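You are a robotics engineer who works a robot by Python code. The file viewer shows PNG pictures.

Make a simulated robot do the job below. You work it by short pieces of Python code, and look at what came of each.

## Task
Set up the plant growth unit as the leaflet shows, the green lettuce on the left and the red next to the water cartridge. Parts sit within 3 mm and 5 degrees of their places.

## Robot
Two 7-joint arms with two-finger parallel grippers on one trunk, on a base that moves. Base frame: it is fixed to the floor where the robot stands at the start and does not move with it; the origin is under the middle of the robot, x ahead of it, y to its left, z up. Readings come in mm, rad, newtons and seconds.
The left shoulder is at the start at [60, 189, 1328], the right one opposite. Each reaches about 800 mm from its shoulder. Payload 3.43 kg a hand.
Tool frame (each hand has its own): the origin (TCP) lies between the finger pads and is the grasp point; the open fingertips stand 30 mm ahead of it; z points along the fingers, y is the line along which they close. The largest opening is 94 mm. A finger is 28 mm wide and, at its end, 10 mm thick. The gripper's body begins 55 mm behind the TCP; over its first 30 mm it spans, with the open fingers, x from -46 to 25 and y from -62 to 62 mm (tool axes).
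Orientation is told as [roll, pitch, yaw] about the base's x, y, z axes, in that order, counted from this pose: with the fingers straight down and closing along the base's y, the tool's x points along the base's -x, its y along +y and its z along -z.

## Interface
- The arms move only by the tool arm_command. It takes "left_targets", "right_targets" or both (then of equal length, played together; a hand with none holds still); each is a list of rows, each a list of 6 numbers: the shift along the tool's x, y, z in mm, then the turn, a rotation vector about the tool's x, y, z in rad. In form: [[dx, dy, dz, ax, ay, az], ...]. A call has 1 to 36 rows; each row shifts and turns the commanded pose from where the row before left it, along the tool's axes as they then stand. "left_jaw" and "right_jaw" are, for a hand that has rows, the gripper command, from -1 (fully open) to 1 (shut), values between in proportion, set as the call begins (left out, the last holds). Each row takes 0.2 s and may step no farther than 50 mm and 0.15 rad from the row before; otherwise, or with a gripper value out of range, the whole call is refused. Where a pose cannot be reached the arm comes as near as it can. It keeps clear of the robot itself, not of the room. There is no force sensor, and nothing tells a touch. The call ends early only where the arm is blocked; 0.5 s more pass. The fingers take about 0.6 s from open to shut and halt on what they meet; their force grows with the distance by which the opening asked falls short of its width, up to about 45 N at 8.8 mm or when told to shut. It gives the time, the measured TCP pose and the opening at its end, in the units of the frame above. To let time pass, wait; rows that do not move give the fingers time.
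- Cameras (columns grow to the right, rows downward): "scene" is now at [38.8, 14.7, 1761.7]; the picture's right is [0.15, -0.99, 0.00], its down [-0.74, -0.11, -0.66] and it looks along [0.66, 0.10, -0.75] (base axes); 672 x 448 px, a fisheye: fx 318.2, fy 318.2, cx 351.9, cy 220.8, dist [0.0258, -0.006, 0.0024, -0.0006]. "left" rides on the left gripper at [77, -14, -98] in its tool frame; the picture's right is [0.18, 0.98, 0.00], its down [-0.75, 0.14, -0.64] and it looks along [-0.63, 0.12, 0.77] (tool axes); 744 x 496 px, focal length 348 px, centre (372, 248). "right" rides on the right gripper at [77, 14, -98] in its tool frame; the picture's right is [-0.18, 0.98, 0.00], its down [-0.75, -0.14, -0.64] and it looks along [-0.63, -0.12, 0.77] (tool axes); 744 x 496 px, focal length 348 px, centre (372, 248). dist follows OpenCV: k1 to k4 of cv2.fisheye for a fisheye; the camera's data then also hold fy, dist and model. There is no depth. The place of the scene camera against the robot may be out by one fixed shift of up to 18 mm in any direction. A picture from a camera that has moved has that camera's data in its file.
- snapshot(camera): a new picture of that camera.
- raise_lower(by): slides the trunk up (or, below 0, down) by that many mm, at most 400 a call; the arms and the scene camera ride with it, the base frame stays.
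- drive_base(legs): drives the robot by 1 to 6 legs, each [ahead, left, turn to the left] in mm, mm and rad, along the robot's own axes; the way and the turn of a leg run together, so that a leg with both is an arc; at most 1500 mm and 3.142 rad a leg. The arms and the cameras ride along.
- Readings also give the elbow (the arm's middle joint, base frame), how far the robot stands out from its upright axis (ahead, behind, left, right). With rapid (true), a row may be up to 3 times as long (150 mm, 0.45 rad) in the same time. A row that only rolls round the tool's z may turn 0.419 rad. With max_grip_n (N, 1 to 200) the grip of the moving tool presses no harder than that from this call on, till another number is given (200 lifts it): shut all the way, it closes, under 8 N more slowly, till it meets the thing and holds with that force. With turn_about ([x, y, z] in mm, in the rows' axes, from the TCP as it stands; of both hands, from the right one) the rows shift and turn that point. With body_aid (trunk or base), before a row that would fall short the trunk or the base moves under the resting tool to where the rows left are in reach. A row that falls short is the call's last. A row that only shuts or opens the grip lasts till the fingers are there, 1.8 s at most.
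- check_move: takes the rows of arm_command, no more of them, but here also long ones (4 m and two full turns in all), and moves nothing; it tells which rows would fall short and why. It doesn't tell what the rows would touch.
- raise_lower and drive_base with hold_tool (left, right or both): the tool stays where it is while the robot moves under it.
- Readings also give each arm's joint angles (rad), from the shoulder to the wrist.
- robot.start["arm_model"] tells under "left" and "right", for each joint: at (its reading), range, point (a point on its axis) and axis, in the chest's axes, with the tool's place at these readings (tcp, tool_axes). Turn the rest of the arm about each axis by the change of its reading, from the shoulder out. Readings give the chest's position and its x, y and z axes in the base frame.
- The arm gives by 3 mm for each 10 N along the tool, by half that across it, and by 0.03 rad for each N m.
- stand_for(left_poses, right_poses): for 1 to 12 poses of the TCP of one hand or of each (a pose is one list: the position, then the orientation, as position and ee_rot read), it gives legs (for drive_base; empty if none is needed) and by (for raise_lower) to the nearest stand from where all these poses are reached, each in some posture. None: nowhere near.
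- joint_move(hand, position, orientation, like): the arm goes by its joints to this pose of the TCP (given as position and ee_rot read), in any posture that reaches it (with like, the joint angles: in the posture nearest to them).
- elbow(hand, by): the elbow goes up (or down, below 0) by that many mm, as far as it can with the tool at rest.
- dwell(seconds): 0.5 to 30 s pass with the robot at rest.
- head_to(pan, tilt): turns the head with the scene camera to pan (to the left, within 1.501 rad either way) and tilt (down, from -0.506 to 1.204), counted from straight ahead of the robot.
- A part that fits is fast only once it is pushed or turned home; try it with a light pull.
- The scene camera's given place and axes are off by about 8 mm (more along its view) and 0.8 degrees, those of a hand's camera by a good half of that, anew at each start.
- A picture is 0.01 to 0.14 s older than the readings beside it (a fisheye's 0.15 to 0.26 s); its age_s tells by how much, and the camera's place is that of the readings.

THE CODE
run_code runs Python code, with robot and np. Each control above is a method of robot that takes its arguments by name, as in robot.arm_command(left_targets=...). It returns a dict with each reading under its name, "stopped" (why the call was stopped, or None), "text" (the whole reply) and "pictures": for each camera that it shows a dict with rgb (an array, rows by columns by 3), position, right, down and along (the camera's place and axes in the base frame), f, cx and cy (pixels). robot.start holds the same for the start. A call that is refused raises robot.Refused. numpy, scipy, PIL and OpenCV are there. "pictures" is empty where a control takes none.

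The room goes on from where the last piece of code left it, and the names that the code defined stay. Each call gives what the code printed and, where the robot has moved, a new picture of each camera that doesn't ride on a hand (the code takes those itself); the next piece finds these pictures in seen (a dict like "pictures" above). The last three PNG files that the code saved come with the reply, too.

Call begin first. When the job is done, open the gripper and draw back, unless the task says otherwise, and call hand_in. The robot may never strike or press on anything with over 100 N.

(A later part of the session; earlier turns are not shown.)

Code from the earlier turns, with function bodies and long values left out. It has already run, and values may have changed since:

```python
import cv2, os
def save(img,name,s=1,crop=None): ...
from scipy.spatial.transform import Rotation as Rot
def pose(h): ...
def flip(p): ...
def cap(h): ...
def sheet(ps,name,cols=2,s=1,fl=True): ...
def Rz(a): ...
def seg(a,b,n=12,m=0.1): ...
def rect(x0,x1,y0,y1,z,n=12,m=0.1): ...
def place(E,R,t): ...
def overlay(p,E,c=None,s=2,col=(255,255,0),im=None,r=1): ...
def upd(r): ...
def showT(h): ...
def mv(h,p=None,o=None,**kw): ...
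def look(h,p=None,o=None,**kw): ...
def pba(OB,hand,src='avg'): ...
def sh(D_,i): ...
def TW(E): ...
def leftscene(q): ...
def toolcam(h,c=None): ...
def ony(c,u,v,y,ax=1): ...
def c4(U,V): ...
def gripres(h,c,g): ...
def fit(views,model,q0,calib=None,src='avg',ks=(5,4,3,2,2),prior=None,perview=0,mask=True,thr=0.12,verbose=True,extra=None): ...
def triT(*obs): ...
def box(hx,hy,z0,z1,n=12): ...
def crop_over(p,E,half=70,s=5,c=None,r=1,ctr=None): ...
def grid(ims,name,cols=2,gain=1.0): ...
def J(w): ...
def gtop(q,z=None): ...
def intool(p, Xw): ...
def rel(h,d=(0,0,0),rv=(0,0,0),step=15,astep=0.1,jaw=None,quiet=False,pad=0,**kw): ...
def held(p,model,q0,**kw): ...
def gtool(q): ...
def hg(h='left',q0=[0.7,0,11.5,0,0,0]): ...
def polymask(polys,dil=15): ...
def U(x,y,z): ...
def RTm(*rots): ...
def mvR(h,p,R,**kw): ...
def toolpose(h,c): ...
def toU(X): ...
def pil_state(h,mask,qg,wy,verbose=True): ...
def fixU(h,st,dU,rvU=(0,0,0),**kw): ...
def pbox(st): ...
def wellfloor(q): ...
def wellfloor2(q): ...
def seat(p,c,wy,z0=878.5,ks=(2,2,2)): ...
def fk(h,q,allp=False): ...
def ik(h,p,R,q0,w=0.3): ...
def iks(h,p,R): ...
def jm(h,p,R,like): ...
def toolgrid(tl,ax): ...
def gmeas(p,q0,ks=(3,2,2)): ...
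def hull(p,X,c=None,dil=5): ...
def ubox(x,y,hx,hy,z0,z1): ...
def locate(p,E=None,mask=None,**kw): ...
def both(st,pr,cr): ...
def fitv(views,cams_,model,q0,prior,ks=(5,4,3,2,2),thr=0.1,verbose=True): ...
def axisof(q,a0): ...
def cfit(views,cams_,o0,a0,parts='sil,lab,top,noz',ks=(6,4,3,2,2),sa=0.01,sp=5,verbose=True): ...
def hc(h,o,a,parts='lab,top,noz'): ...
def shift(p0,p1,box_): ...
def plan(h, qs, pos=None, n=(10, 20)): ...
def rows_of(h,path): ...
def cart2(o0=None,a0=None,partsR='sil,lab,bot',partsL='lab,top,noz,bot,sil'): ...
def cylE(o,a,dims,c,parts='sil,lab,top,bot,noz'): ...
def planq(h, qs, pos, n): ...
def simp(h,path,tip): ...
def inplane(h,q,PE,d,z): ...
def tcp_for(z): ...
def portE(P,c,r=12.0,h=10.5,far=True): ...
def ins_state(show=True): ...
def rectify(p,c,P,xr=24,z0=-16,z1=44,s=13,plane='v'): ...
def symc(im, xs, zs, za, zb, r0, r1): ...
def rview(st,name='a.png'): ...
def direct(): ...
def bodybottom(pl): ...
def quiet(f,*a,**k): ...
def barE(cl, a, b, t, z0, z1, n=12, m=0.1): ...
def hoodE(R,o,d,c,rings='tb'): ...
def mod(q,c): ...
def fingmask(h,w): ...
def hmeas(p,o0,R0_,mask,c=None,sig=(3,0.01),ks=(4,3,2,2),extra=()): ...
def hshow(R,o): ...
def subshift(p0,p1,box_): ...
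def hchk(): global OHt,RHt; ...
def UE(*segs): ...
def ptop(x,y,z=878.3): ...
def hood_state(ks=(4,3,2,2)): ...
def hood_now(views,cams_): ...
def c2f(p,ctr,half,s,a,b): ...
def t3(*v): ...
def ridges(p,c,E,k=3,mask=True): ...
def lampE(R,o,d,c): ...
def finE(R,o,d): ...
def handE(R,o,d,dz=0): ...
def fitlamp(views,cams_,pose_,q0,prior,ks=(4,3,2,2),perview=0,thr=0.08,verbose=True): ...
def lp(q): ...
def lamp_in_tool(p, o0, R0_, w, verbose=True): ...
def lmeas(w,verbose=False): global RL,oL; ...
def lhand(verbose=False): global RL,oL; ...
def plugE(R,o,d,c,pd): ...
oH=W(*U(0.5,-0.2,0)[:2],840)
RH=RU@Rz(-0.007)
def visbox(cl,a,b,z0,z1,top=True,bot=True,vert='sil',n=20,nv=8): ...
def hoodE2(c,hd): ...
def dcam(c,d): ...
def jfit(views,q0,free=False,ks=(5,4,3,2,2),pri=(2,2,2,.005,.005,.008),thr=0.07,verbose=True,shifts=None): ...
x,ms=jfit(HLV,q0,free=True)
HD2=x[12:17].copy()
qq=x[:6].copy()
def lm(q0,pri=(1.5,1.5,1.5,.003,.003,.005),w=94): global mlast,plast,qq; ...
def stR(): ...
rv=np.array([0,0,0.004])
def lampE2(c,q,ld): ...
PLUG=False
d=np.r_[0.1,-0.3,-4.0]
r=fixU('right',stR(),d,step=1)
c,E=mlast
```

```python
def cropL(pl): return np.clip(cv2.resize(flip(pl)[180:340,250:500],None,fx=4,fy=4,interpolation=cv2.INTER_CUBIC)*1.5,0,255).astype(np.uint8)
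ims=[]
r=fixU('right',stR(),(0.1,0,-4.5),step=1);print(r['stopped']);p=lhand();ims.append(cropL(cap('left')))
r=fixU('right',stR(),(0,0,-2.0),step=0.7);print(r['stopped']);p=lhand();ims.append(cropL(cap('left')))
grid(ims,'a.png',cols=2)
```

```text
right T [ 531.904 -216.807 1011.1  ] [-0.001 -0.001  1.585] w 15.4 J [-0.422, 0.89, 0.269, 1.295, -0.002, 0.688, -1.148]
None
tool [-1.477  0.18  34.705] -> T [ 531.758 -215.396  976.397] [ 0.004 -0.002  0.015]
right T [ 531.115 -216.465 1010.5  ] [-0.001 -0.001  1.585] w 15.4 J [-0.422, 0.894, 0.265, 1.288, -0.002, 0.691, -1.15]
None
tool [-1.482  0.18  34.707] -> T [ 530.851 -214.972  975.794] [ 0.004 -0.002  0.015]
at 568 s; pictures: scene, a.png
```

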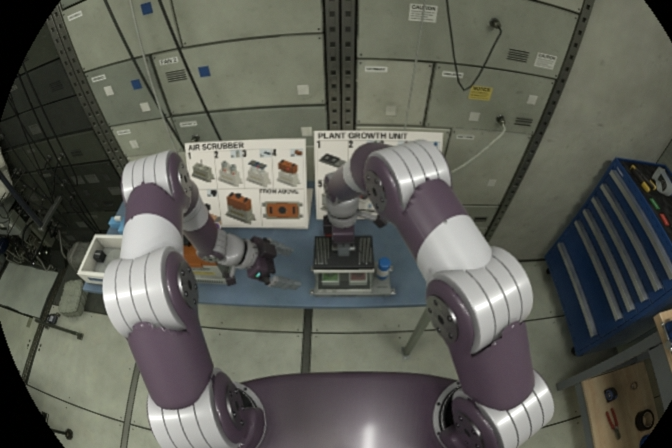

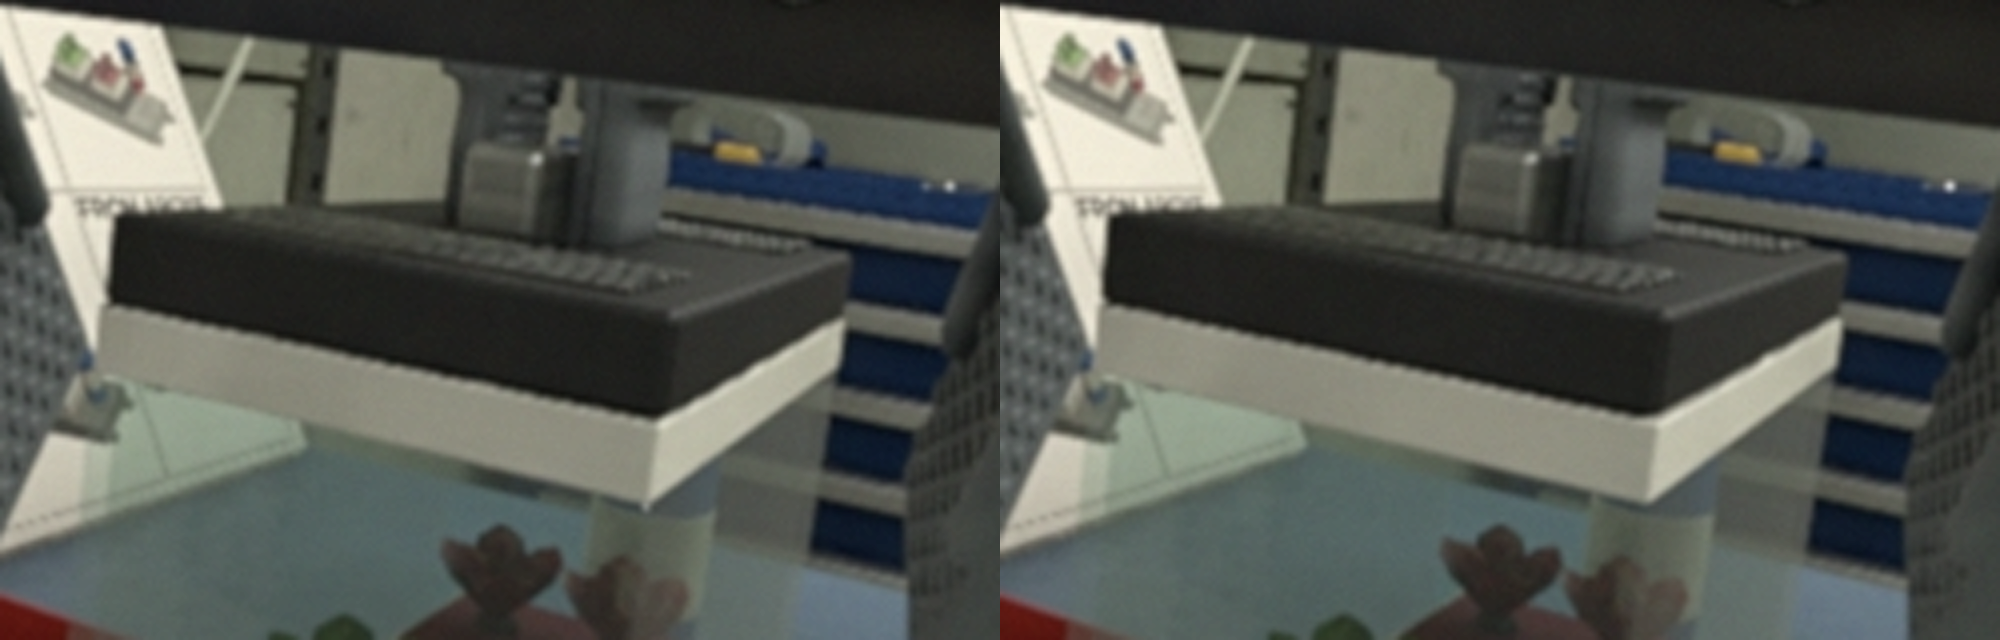

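```python
ims=[]
r=fixU('right',stR(),(0,0,-3.0),step=1);print(r['stopped']);p=lhand();ims.append(cropL(cap('left')))
r=fixU('right',stR(),(0,0,4.0),step=1);print(r['stopped']);p=lhand();ims.append(cropL(cap('left')))
r=upd(robot.arm_command(right_targets=[[0]*6]*4,right_jaw=J(32)));showT('right');p=look('right');ims.append(cropL(cap('left')))
r=rel('right',(0,0,-45),step=4);p=look('right');ims.append(cropL(cap('left')))
grid(ims,'a.png',cols=2)
```

```text
right T [ 530.801 -216.43  1010.5  ] [-0.001 -0.001  1.585] w 15.4 J [-0.422, 0.894, 0.267, 1.288, -0.002, 0.689, -1.15]
None
tool [-1.487  0.2   34.728] -> T [ 529.853 -214.372  977.773] [ 0.004 -0.004  0.015]
right T [ 529.97  -215.892 1012.5  ] [-0.003 -0.001  1.584] w 15.4 J [-0.422, 0.89, 0.269, 1.292, -0.003, 0.688, -1.148]
None
tool [-1.481  0.192 34.715] -> T [ 529.351 -214.385  977.786] [ 0.004 -0.003  0.015]
right T [ 529.753 -215.836 1012.3  ] [-0.001 -0.001  1.585] w 31.5 J [-0.422, 0.892, 0.269, 1.292, -0.002, 0.688, -1.15]
right T [ 528.817 -216.241 1055.7  ] [-0.001 -0.001  1.585] w 31.5 J [-0.422, 0.798, 0.246, 1.33, -0.003, 0.764, -1.148]
at 576 s; pictures: scene, a.png
```

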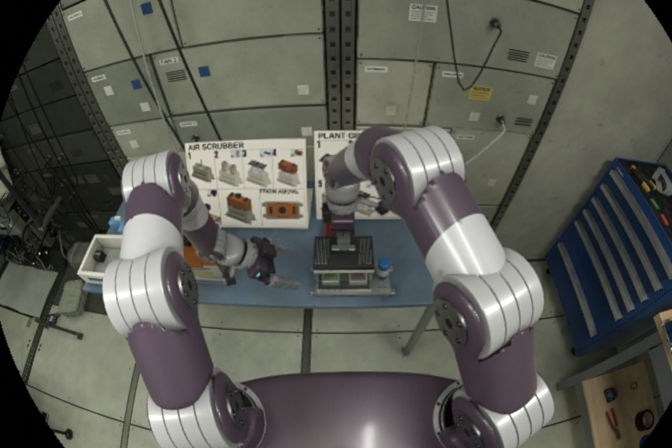

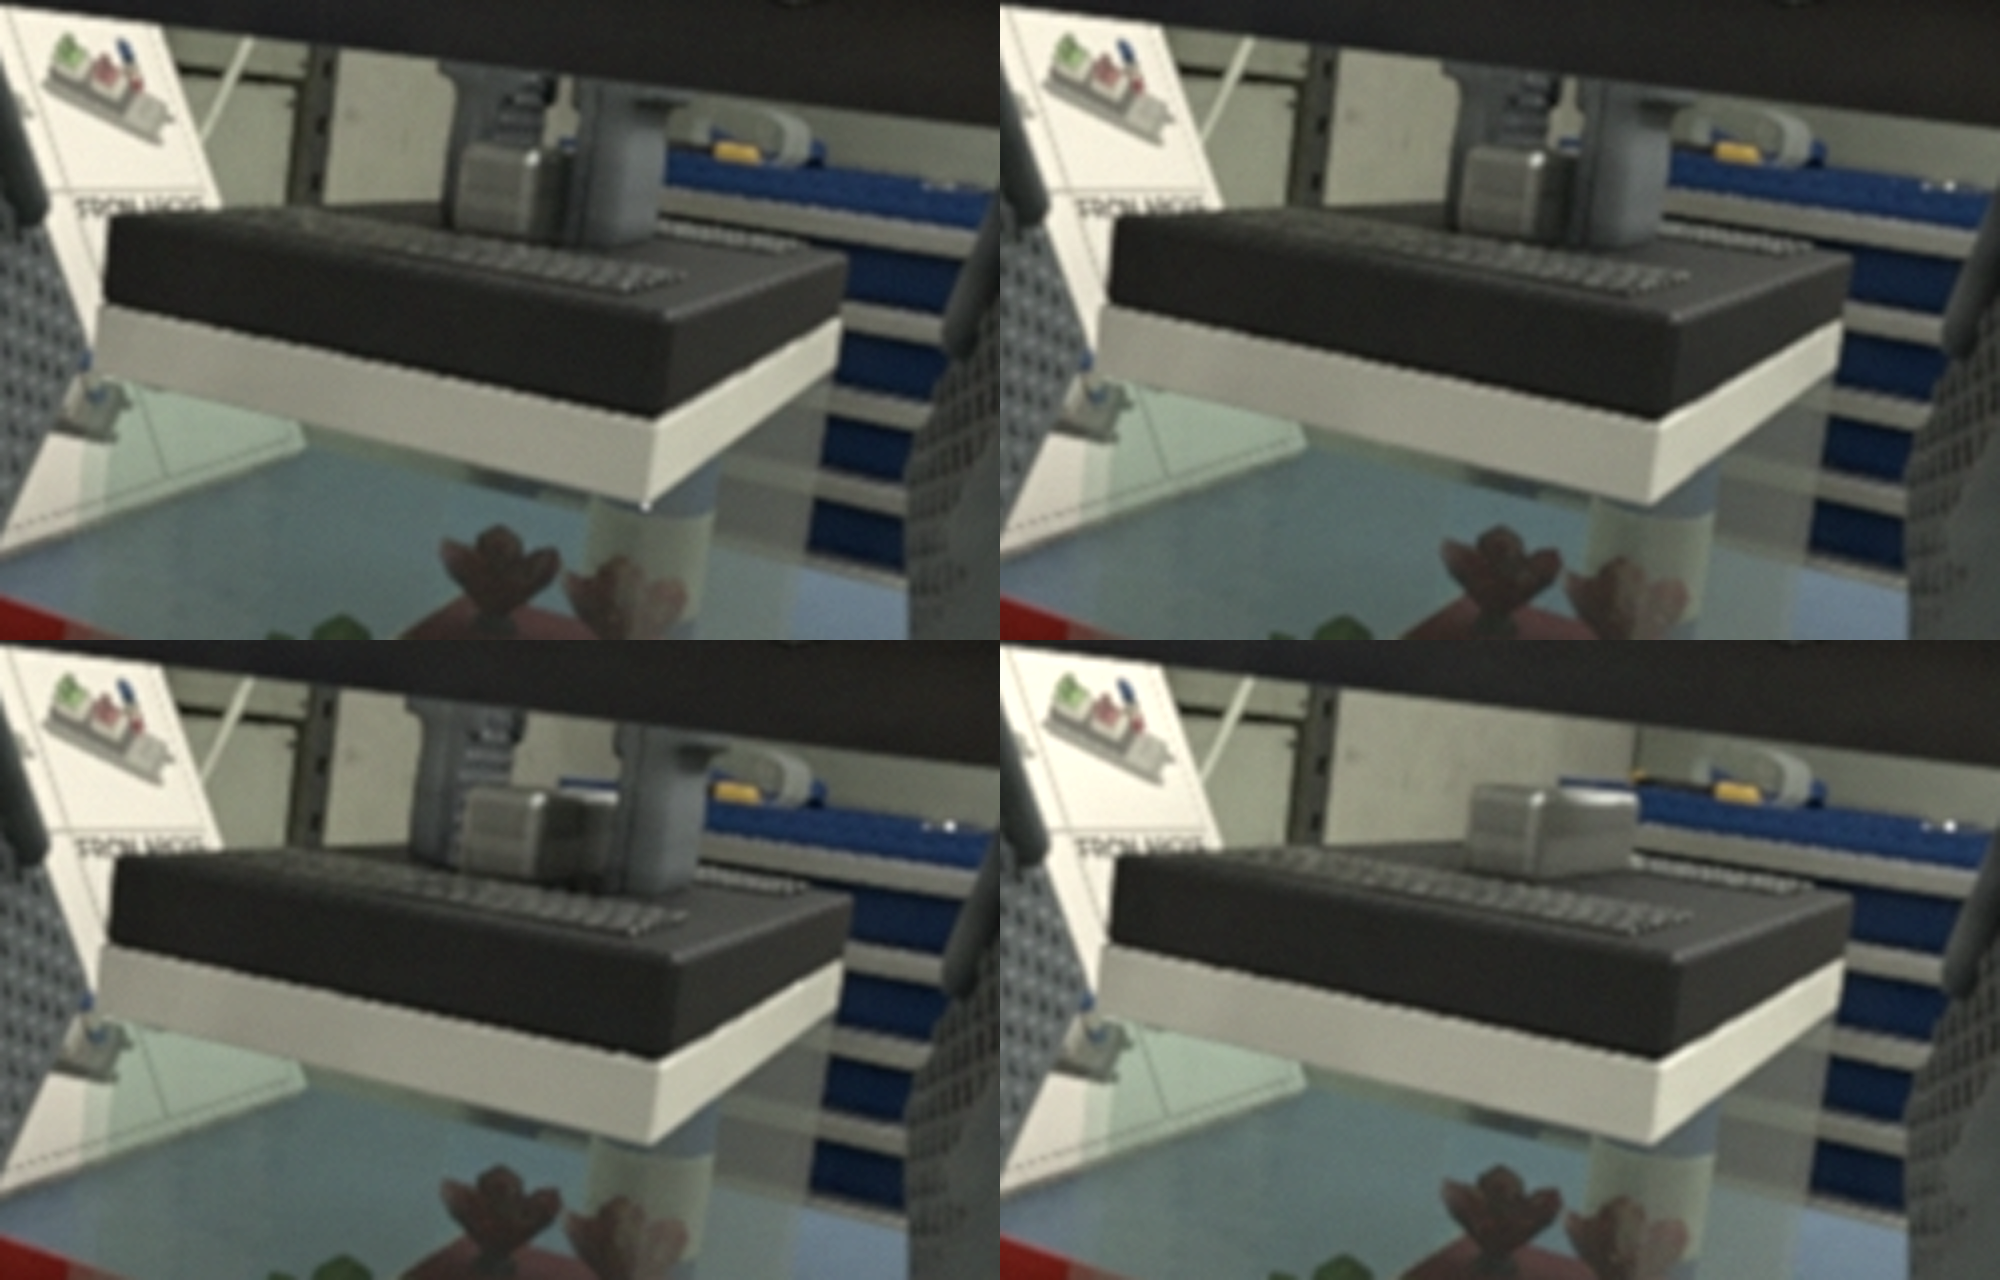

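```python
FV=[look('left')];FV[0]['mask']=fingmask('left',94)
mv('right',(530,-230,1075),(0,0,np.pi/2),step=10,jaw=-1,max_grip_n=200)
mv('right',(530,-360,1075),(0,0,np.pi/2),step=20);FR=[look('right')]
mvR('left',(415,-70,985),RTm(('y',-0.70),('z',-0.92)),step=12);FV.append(look('left'));FV[-1]['mask']=fingmask('left',94)
mvR('left',(385,-120,985),RTm(('y',-0.70),('z',-0.55)),step=12)
mvR('left',(375,-200,1010),RTm(('y',-0.70),('z',-0.27)),step=12);FV.append(look('left'));FV[-1]['mask']=fingmask('left',94)
sheet(FV+FR,'a.png',cols=2,s=1.3)
```

```text
right T [ 529.773 -231.684 1075.6  ] [0.    0.003 1.569] w 93.5 J [-0.396, 0.744, 0.243, 1.367, -0.003, 0.789, -1.159]
right T [ 530.347 -360.419 1076.   ] [-0.001  0.002  1.57 ] w 93.5 J [-0.124, 0.627, 0.309, 1.51, -0.003, 0.695, -1.433]
left T [417.522 -71.439 986.   ] [-0.005 -0.697 -0.923] w 93.8 J [0.283, 0.571, 0.719, 1.927, -1.14, -0.726, -0.105]
left T [ 385.299 -119.146  982.7  ] [ 0.003 -0.7   -0.55 ] w 93.8 J [-0.054, 0.429, 0.967, 2.035, -0.387, -0.963, -0.173]
left T [ 376.75  -200.031 1011.9  ] [-0.004 -0.701 -0.269] w 93.8 J [-0.654, 0.346, 0.894, 2.08, 0.307, -0.873, 0.089]
at 587 s; pictures: scene, a.png
```

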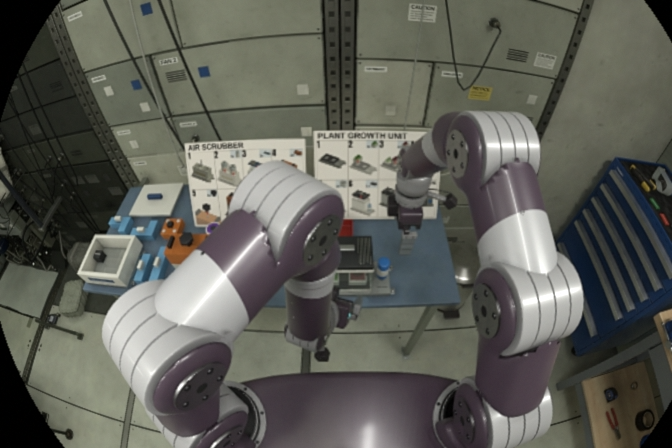

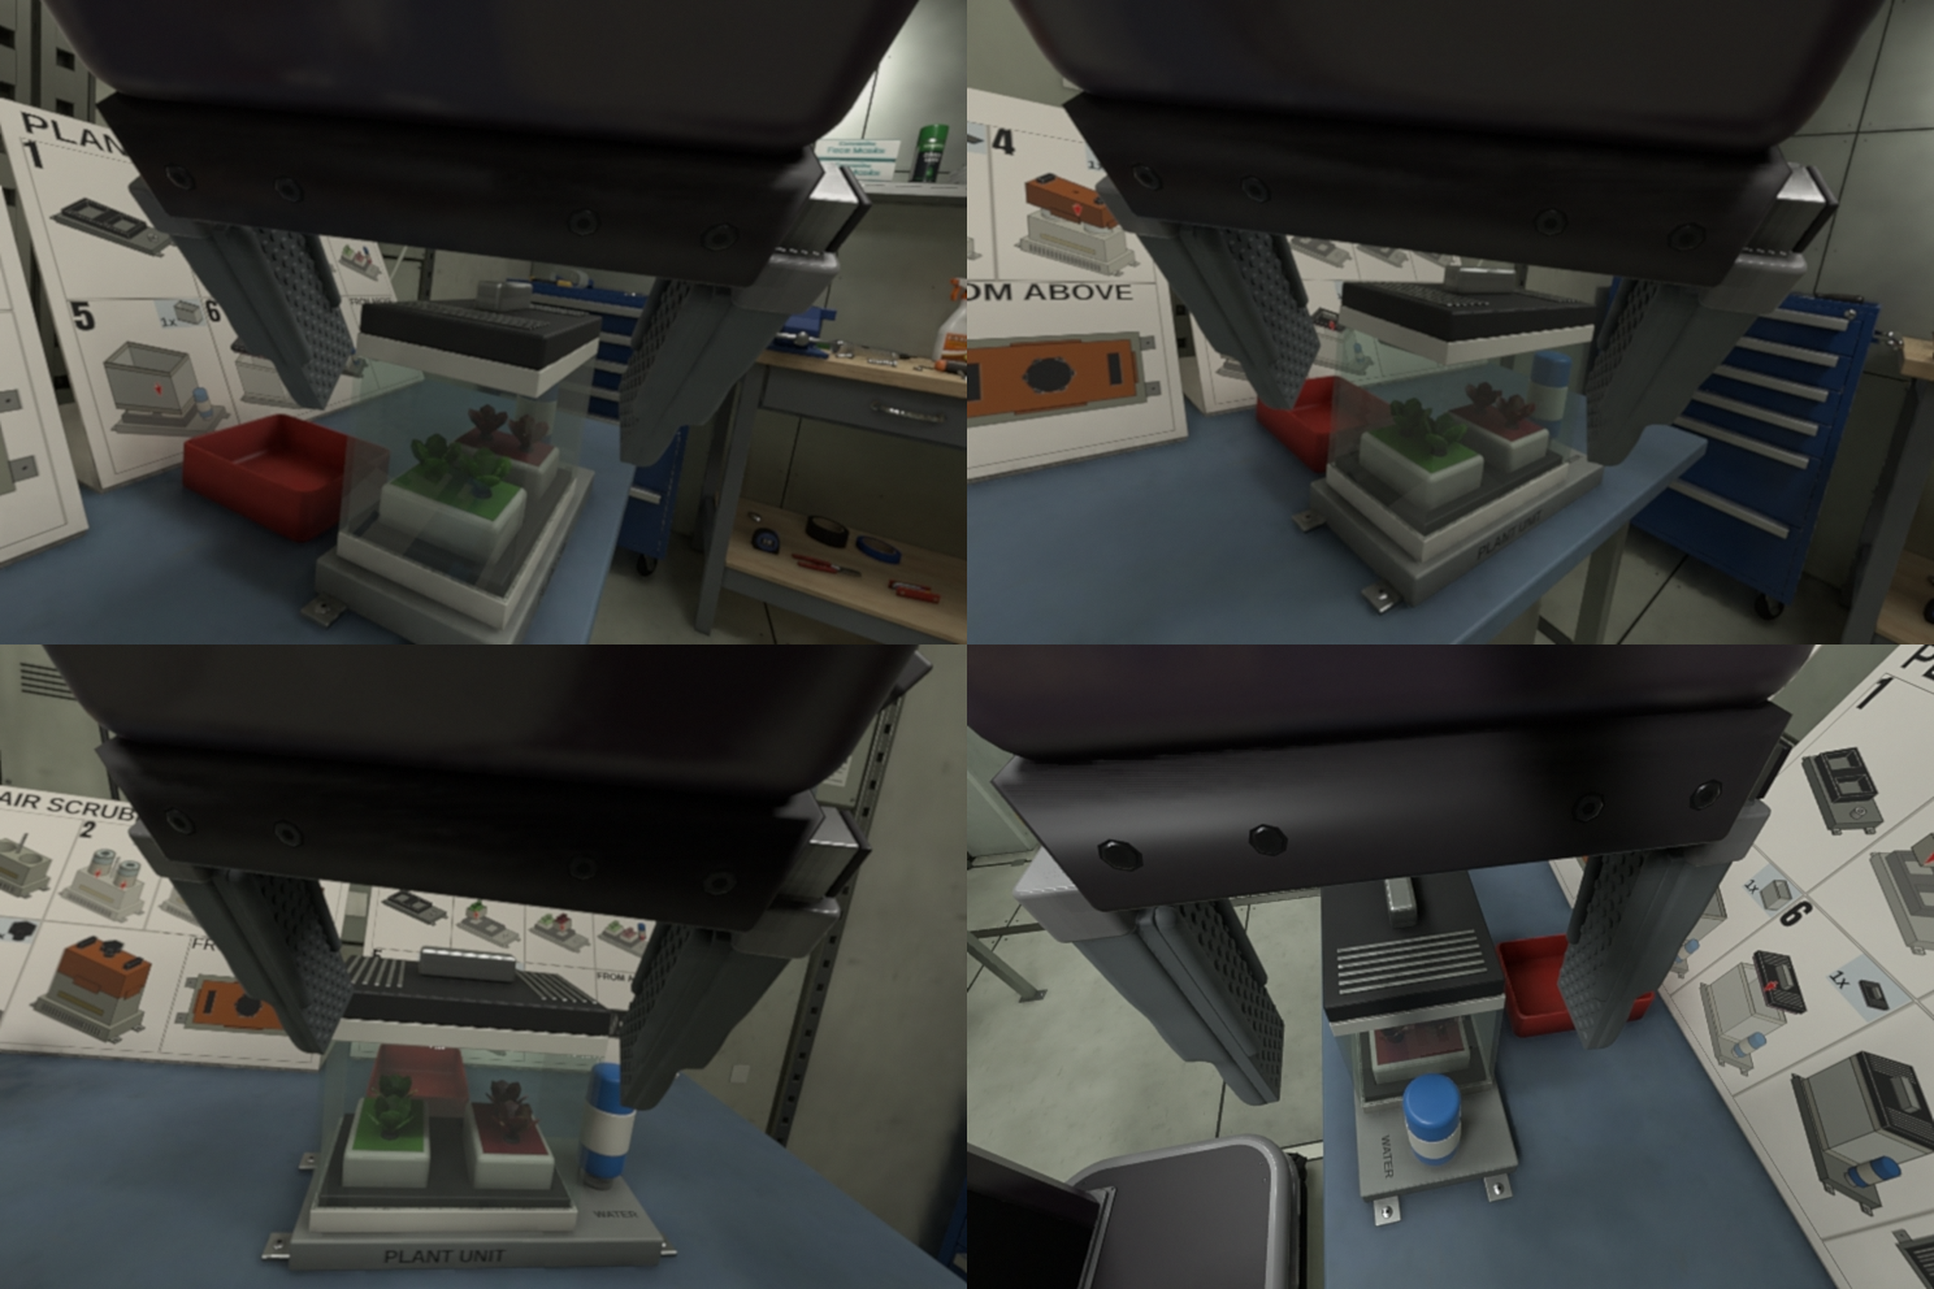

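```python
FR[0]['mask']=fingmask('right',94)
def hoodE2(c,hd):
    a,b,t,hb,H=hd;cl=RH.T@(c['position']-oH)
    return place(np.vstack([visbox(cl,a,b,0,hb,top=False),visbox(cl,a,b,H-hb,H,top=False)]),RH,oH)
def lampE2(c,q,ld):
    a,b,th,pa,pb,ph=ld;R=RH@Rot.from_rotvec(q[3:6]).as_matrix();o=oH+RH@(q[:3]+[0,0,HD2[4]]);cl=R.T@(c['position']-o)
    E=[visbox(cl,a,b,0,th,top=False,nv=14)]
    return place(np.vstack(E),R,o)
x,ms=jfit(FV+FR,np.array([-0.7,0.3,0,0,0,0]),ks=(3,2,2,2))
# frame (dark block in the hood) against the hood
def frameE(q,c):
    R=RH@Rz(q[2]);o=oH+RH@[q[0],q[1],0];cl=R.T@(c['position']-o)
    return place(np.vstack(rect(-45.24,45.24,-73.17,73.17,q[3],20,0.05)),R,o)
def plateE(q,c):
    R=RH@Rz(q[2]);o=oH+RH@[q[0],q[1],0];cl=R.T@(c['position']-o);E=[]
    return place(np.vstack([seg((-q[3],-130,-20),(-q[3],q[4]-3,-20),20),seg((-q[3],q[4],-20),(q[3],q[4],-20),12)]),R,o)
ims=[]
for q_,(c,E) in zip(FV+FR,ms):
    Ef=frameE([-0.5,0.2,0.007,18.1],c)
    im=overlay(q_,E,c,4,r=1.2);im=overlay(q_,Ef,c,4,col=(255,0,255),im=im,r=1.2);ims.append(im[800:1984,880:2080] if q_['hand']=='left' else im[600:1784,850:2050])
grid([cv2.resize(i,None,fx=.83,fy=.83,interpolation=cv2.INTER_AREA) for i in ims],'a.png',cols=2,gain=1.5)
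```

```text
n [202, 206, 123, 107] med [0.188 0.206 0.211 0.182]
q [-0.846 -0.117  0.651] [-3.349  0.317  0.407] sd [0.154 0.158 0.115] [1.533 2.269 2.157]
at 587 s; pictures: a.png
```

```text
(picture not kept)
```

```python
r=mvR('left',(380,-60,1030),RTm(('y',-0.65),('z',-0.15)),step=15);print(r['stopped'])
r=mvR('left',(400,10,1080),RTm(('y',-0.6),('z',-0.1)),step=15);print(r['stopped'])
r=mv('right',(490,-430,1110),(0,0,np.pi/2),step=15);print(r['stopped'])
r=upd(robot.drive_base(legs=[[-130,0,0]]));print(r['stopped'])
upd(robot.dwell(seconds=3));showT('left');showT('right')
sc=robot.snapshot(camera='scene')['pictures']['scene'];pl=cap('left')
save(sc['rgb'],'b.png',4,(70,100,480,330));save(np.clip(flip(pl)*1.4,0,255).astype(np.uint8),'a.png',2)
```

```text
left T [ 377.831  -57.544 1029.8  ] [ 0.003 -0.656 -0.149] w 93.8 J [0.002, 0.216, 0.909, 2.241, -0.126, -0.881, -0.049]
None
left T [ 397.897    8.728 1078.1  ] [ 0.004 -0.596 -0.103] w 93.8 J [0.3, 0.124, 0.665, 2.302, -0.443, -0.553, 0.037]
None
right T [ 489.936 -431.969 1110.9  ] [0.001 0.002 1.568] w 93.5 J [0.04, 0.431, 0.342, 1.693, -0.002, 0.672, -1.595]
None
None
left T [ 262.45     9.886 1079.9  ] [ 0.002 -0.598 -0.095] w 93.8 J [0.302, 0.12, 0.66, 2.306, -0.449, -0.548, 0.042]
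right T [ 356.536 -429.861 1112.   ] [0.    0.003 1.575] w 93.5 J [0.038, 0.431, 0.34, 1.691, -0.003, 0.677, -1.593]
at 598 s; pictures: scene, b.png, a.png
```

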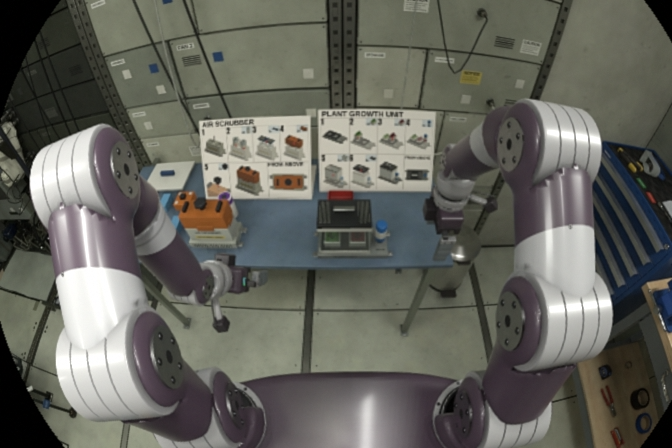

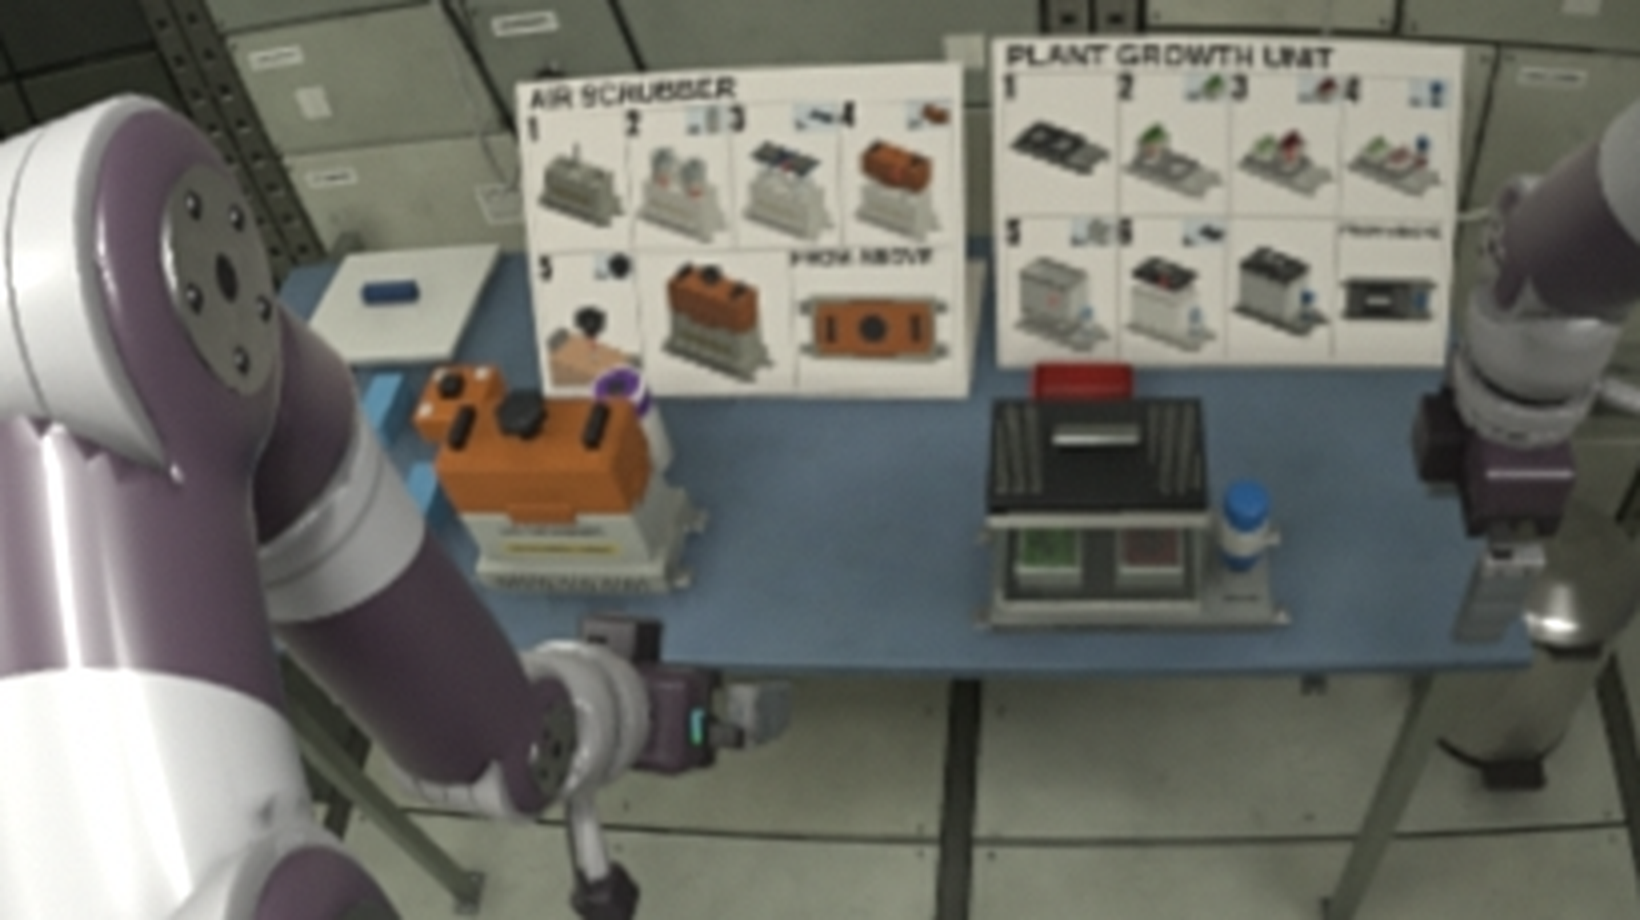

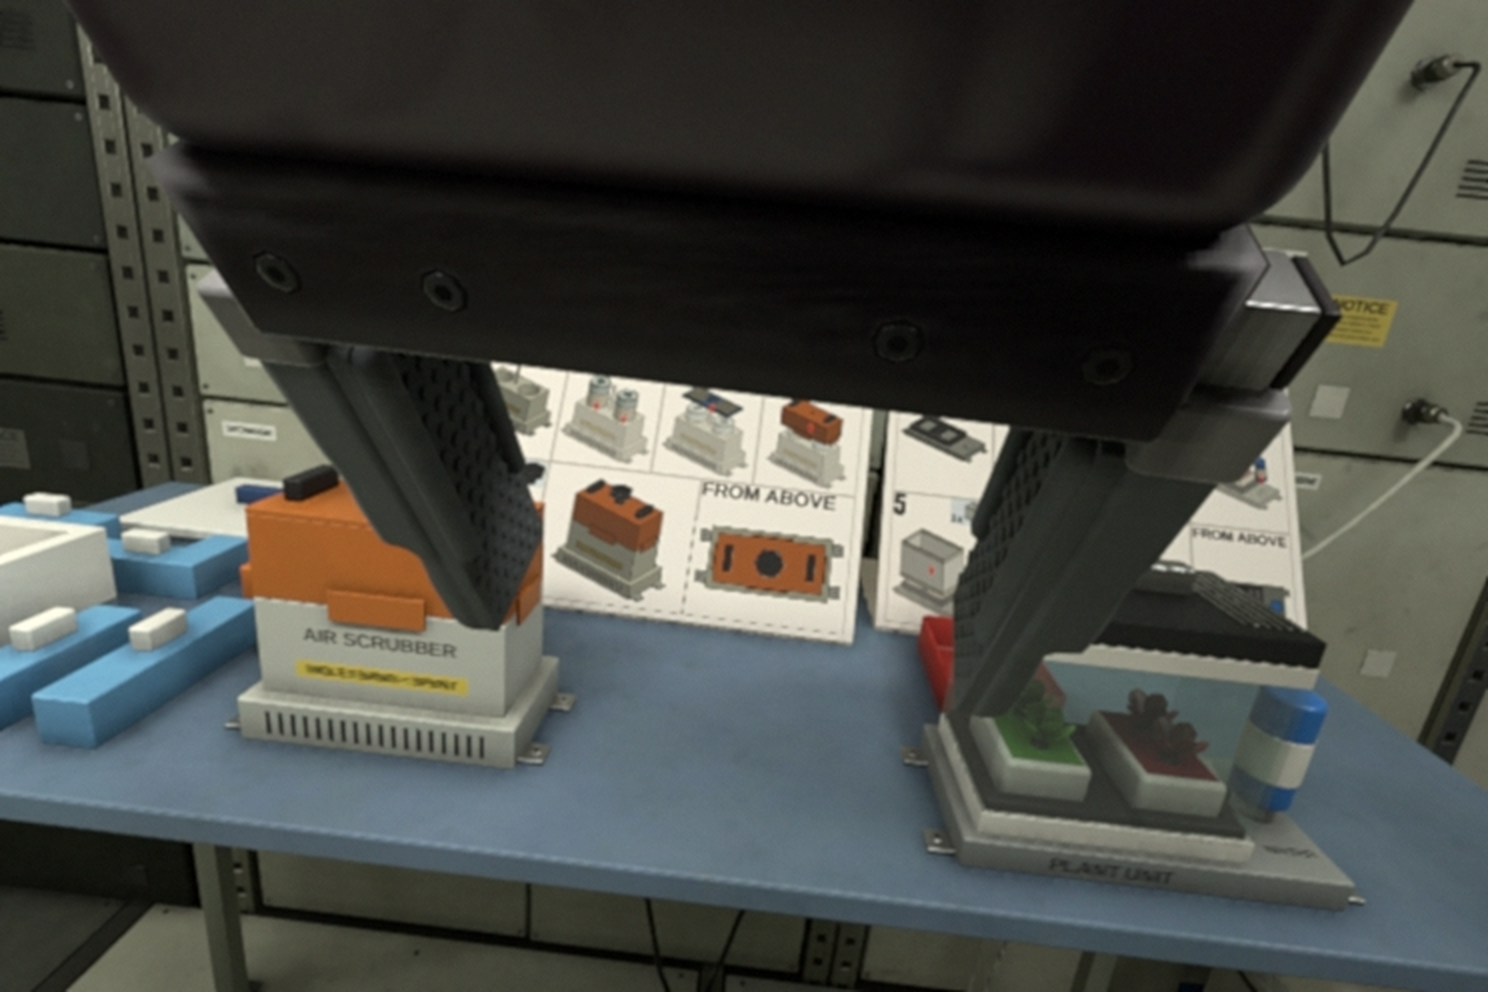

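Request:
hand_in()

```text
Handed in.
```

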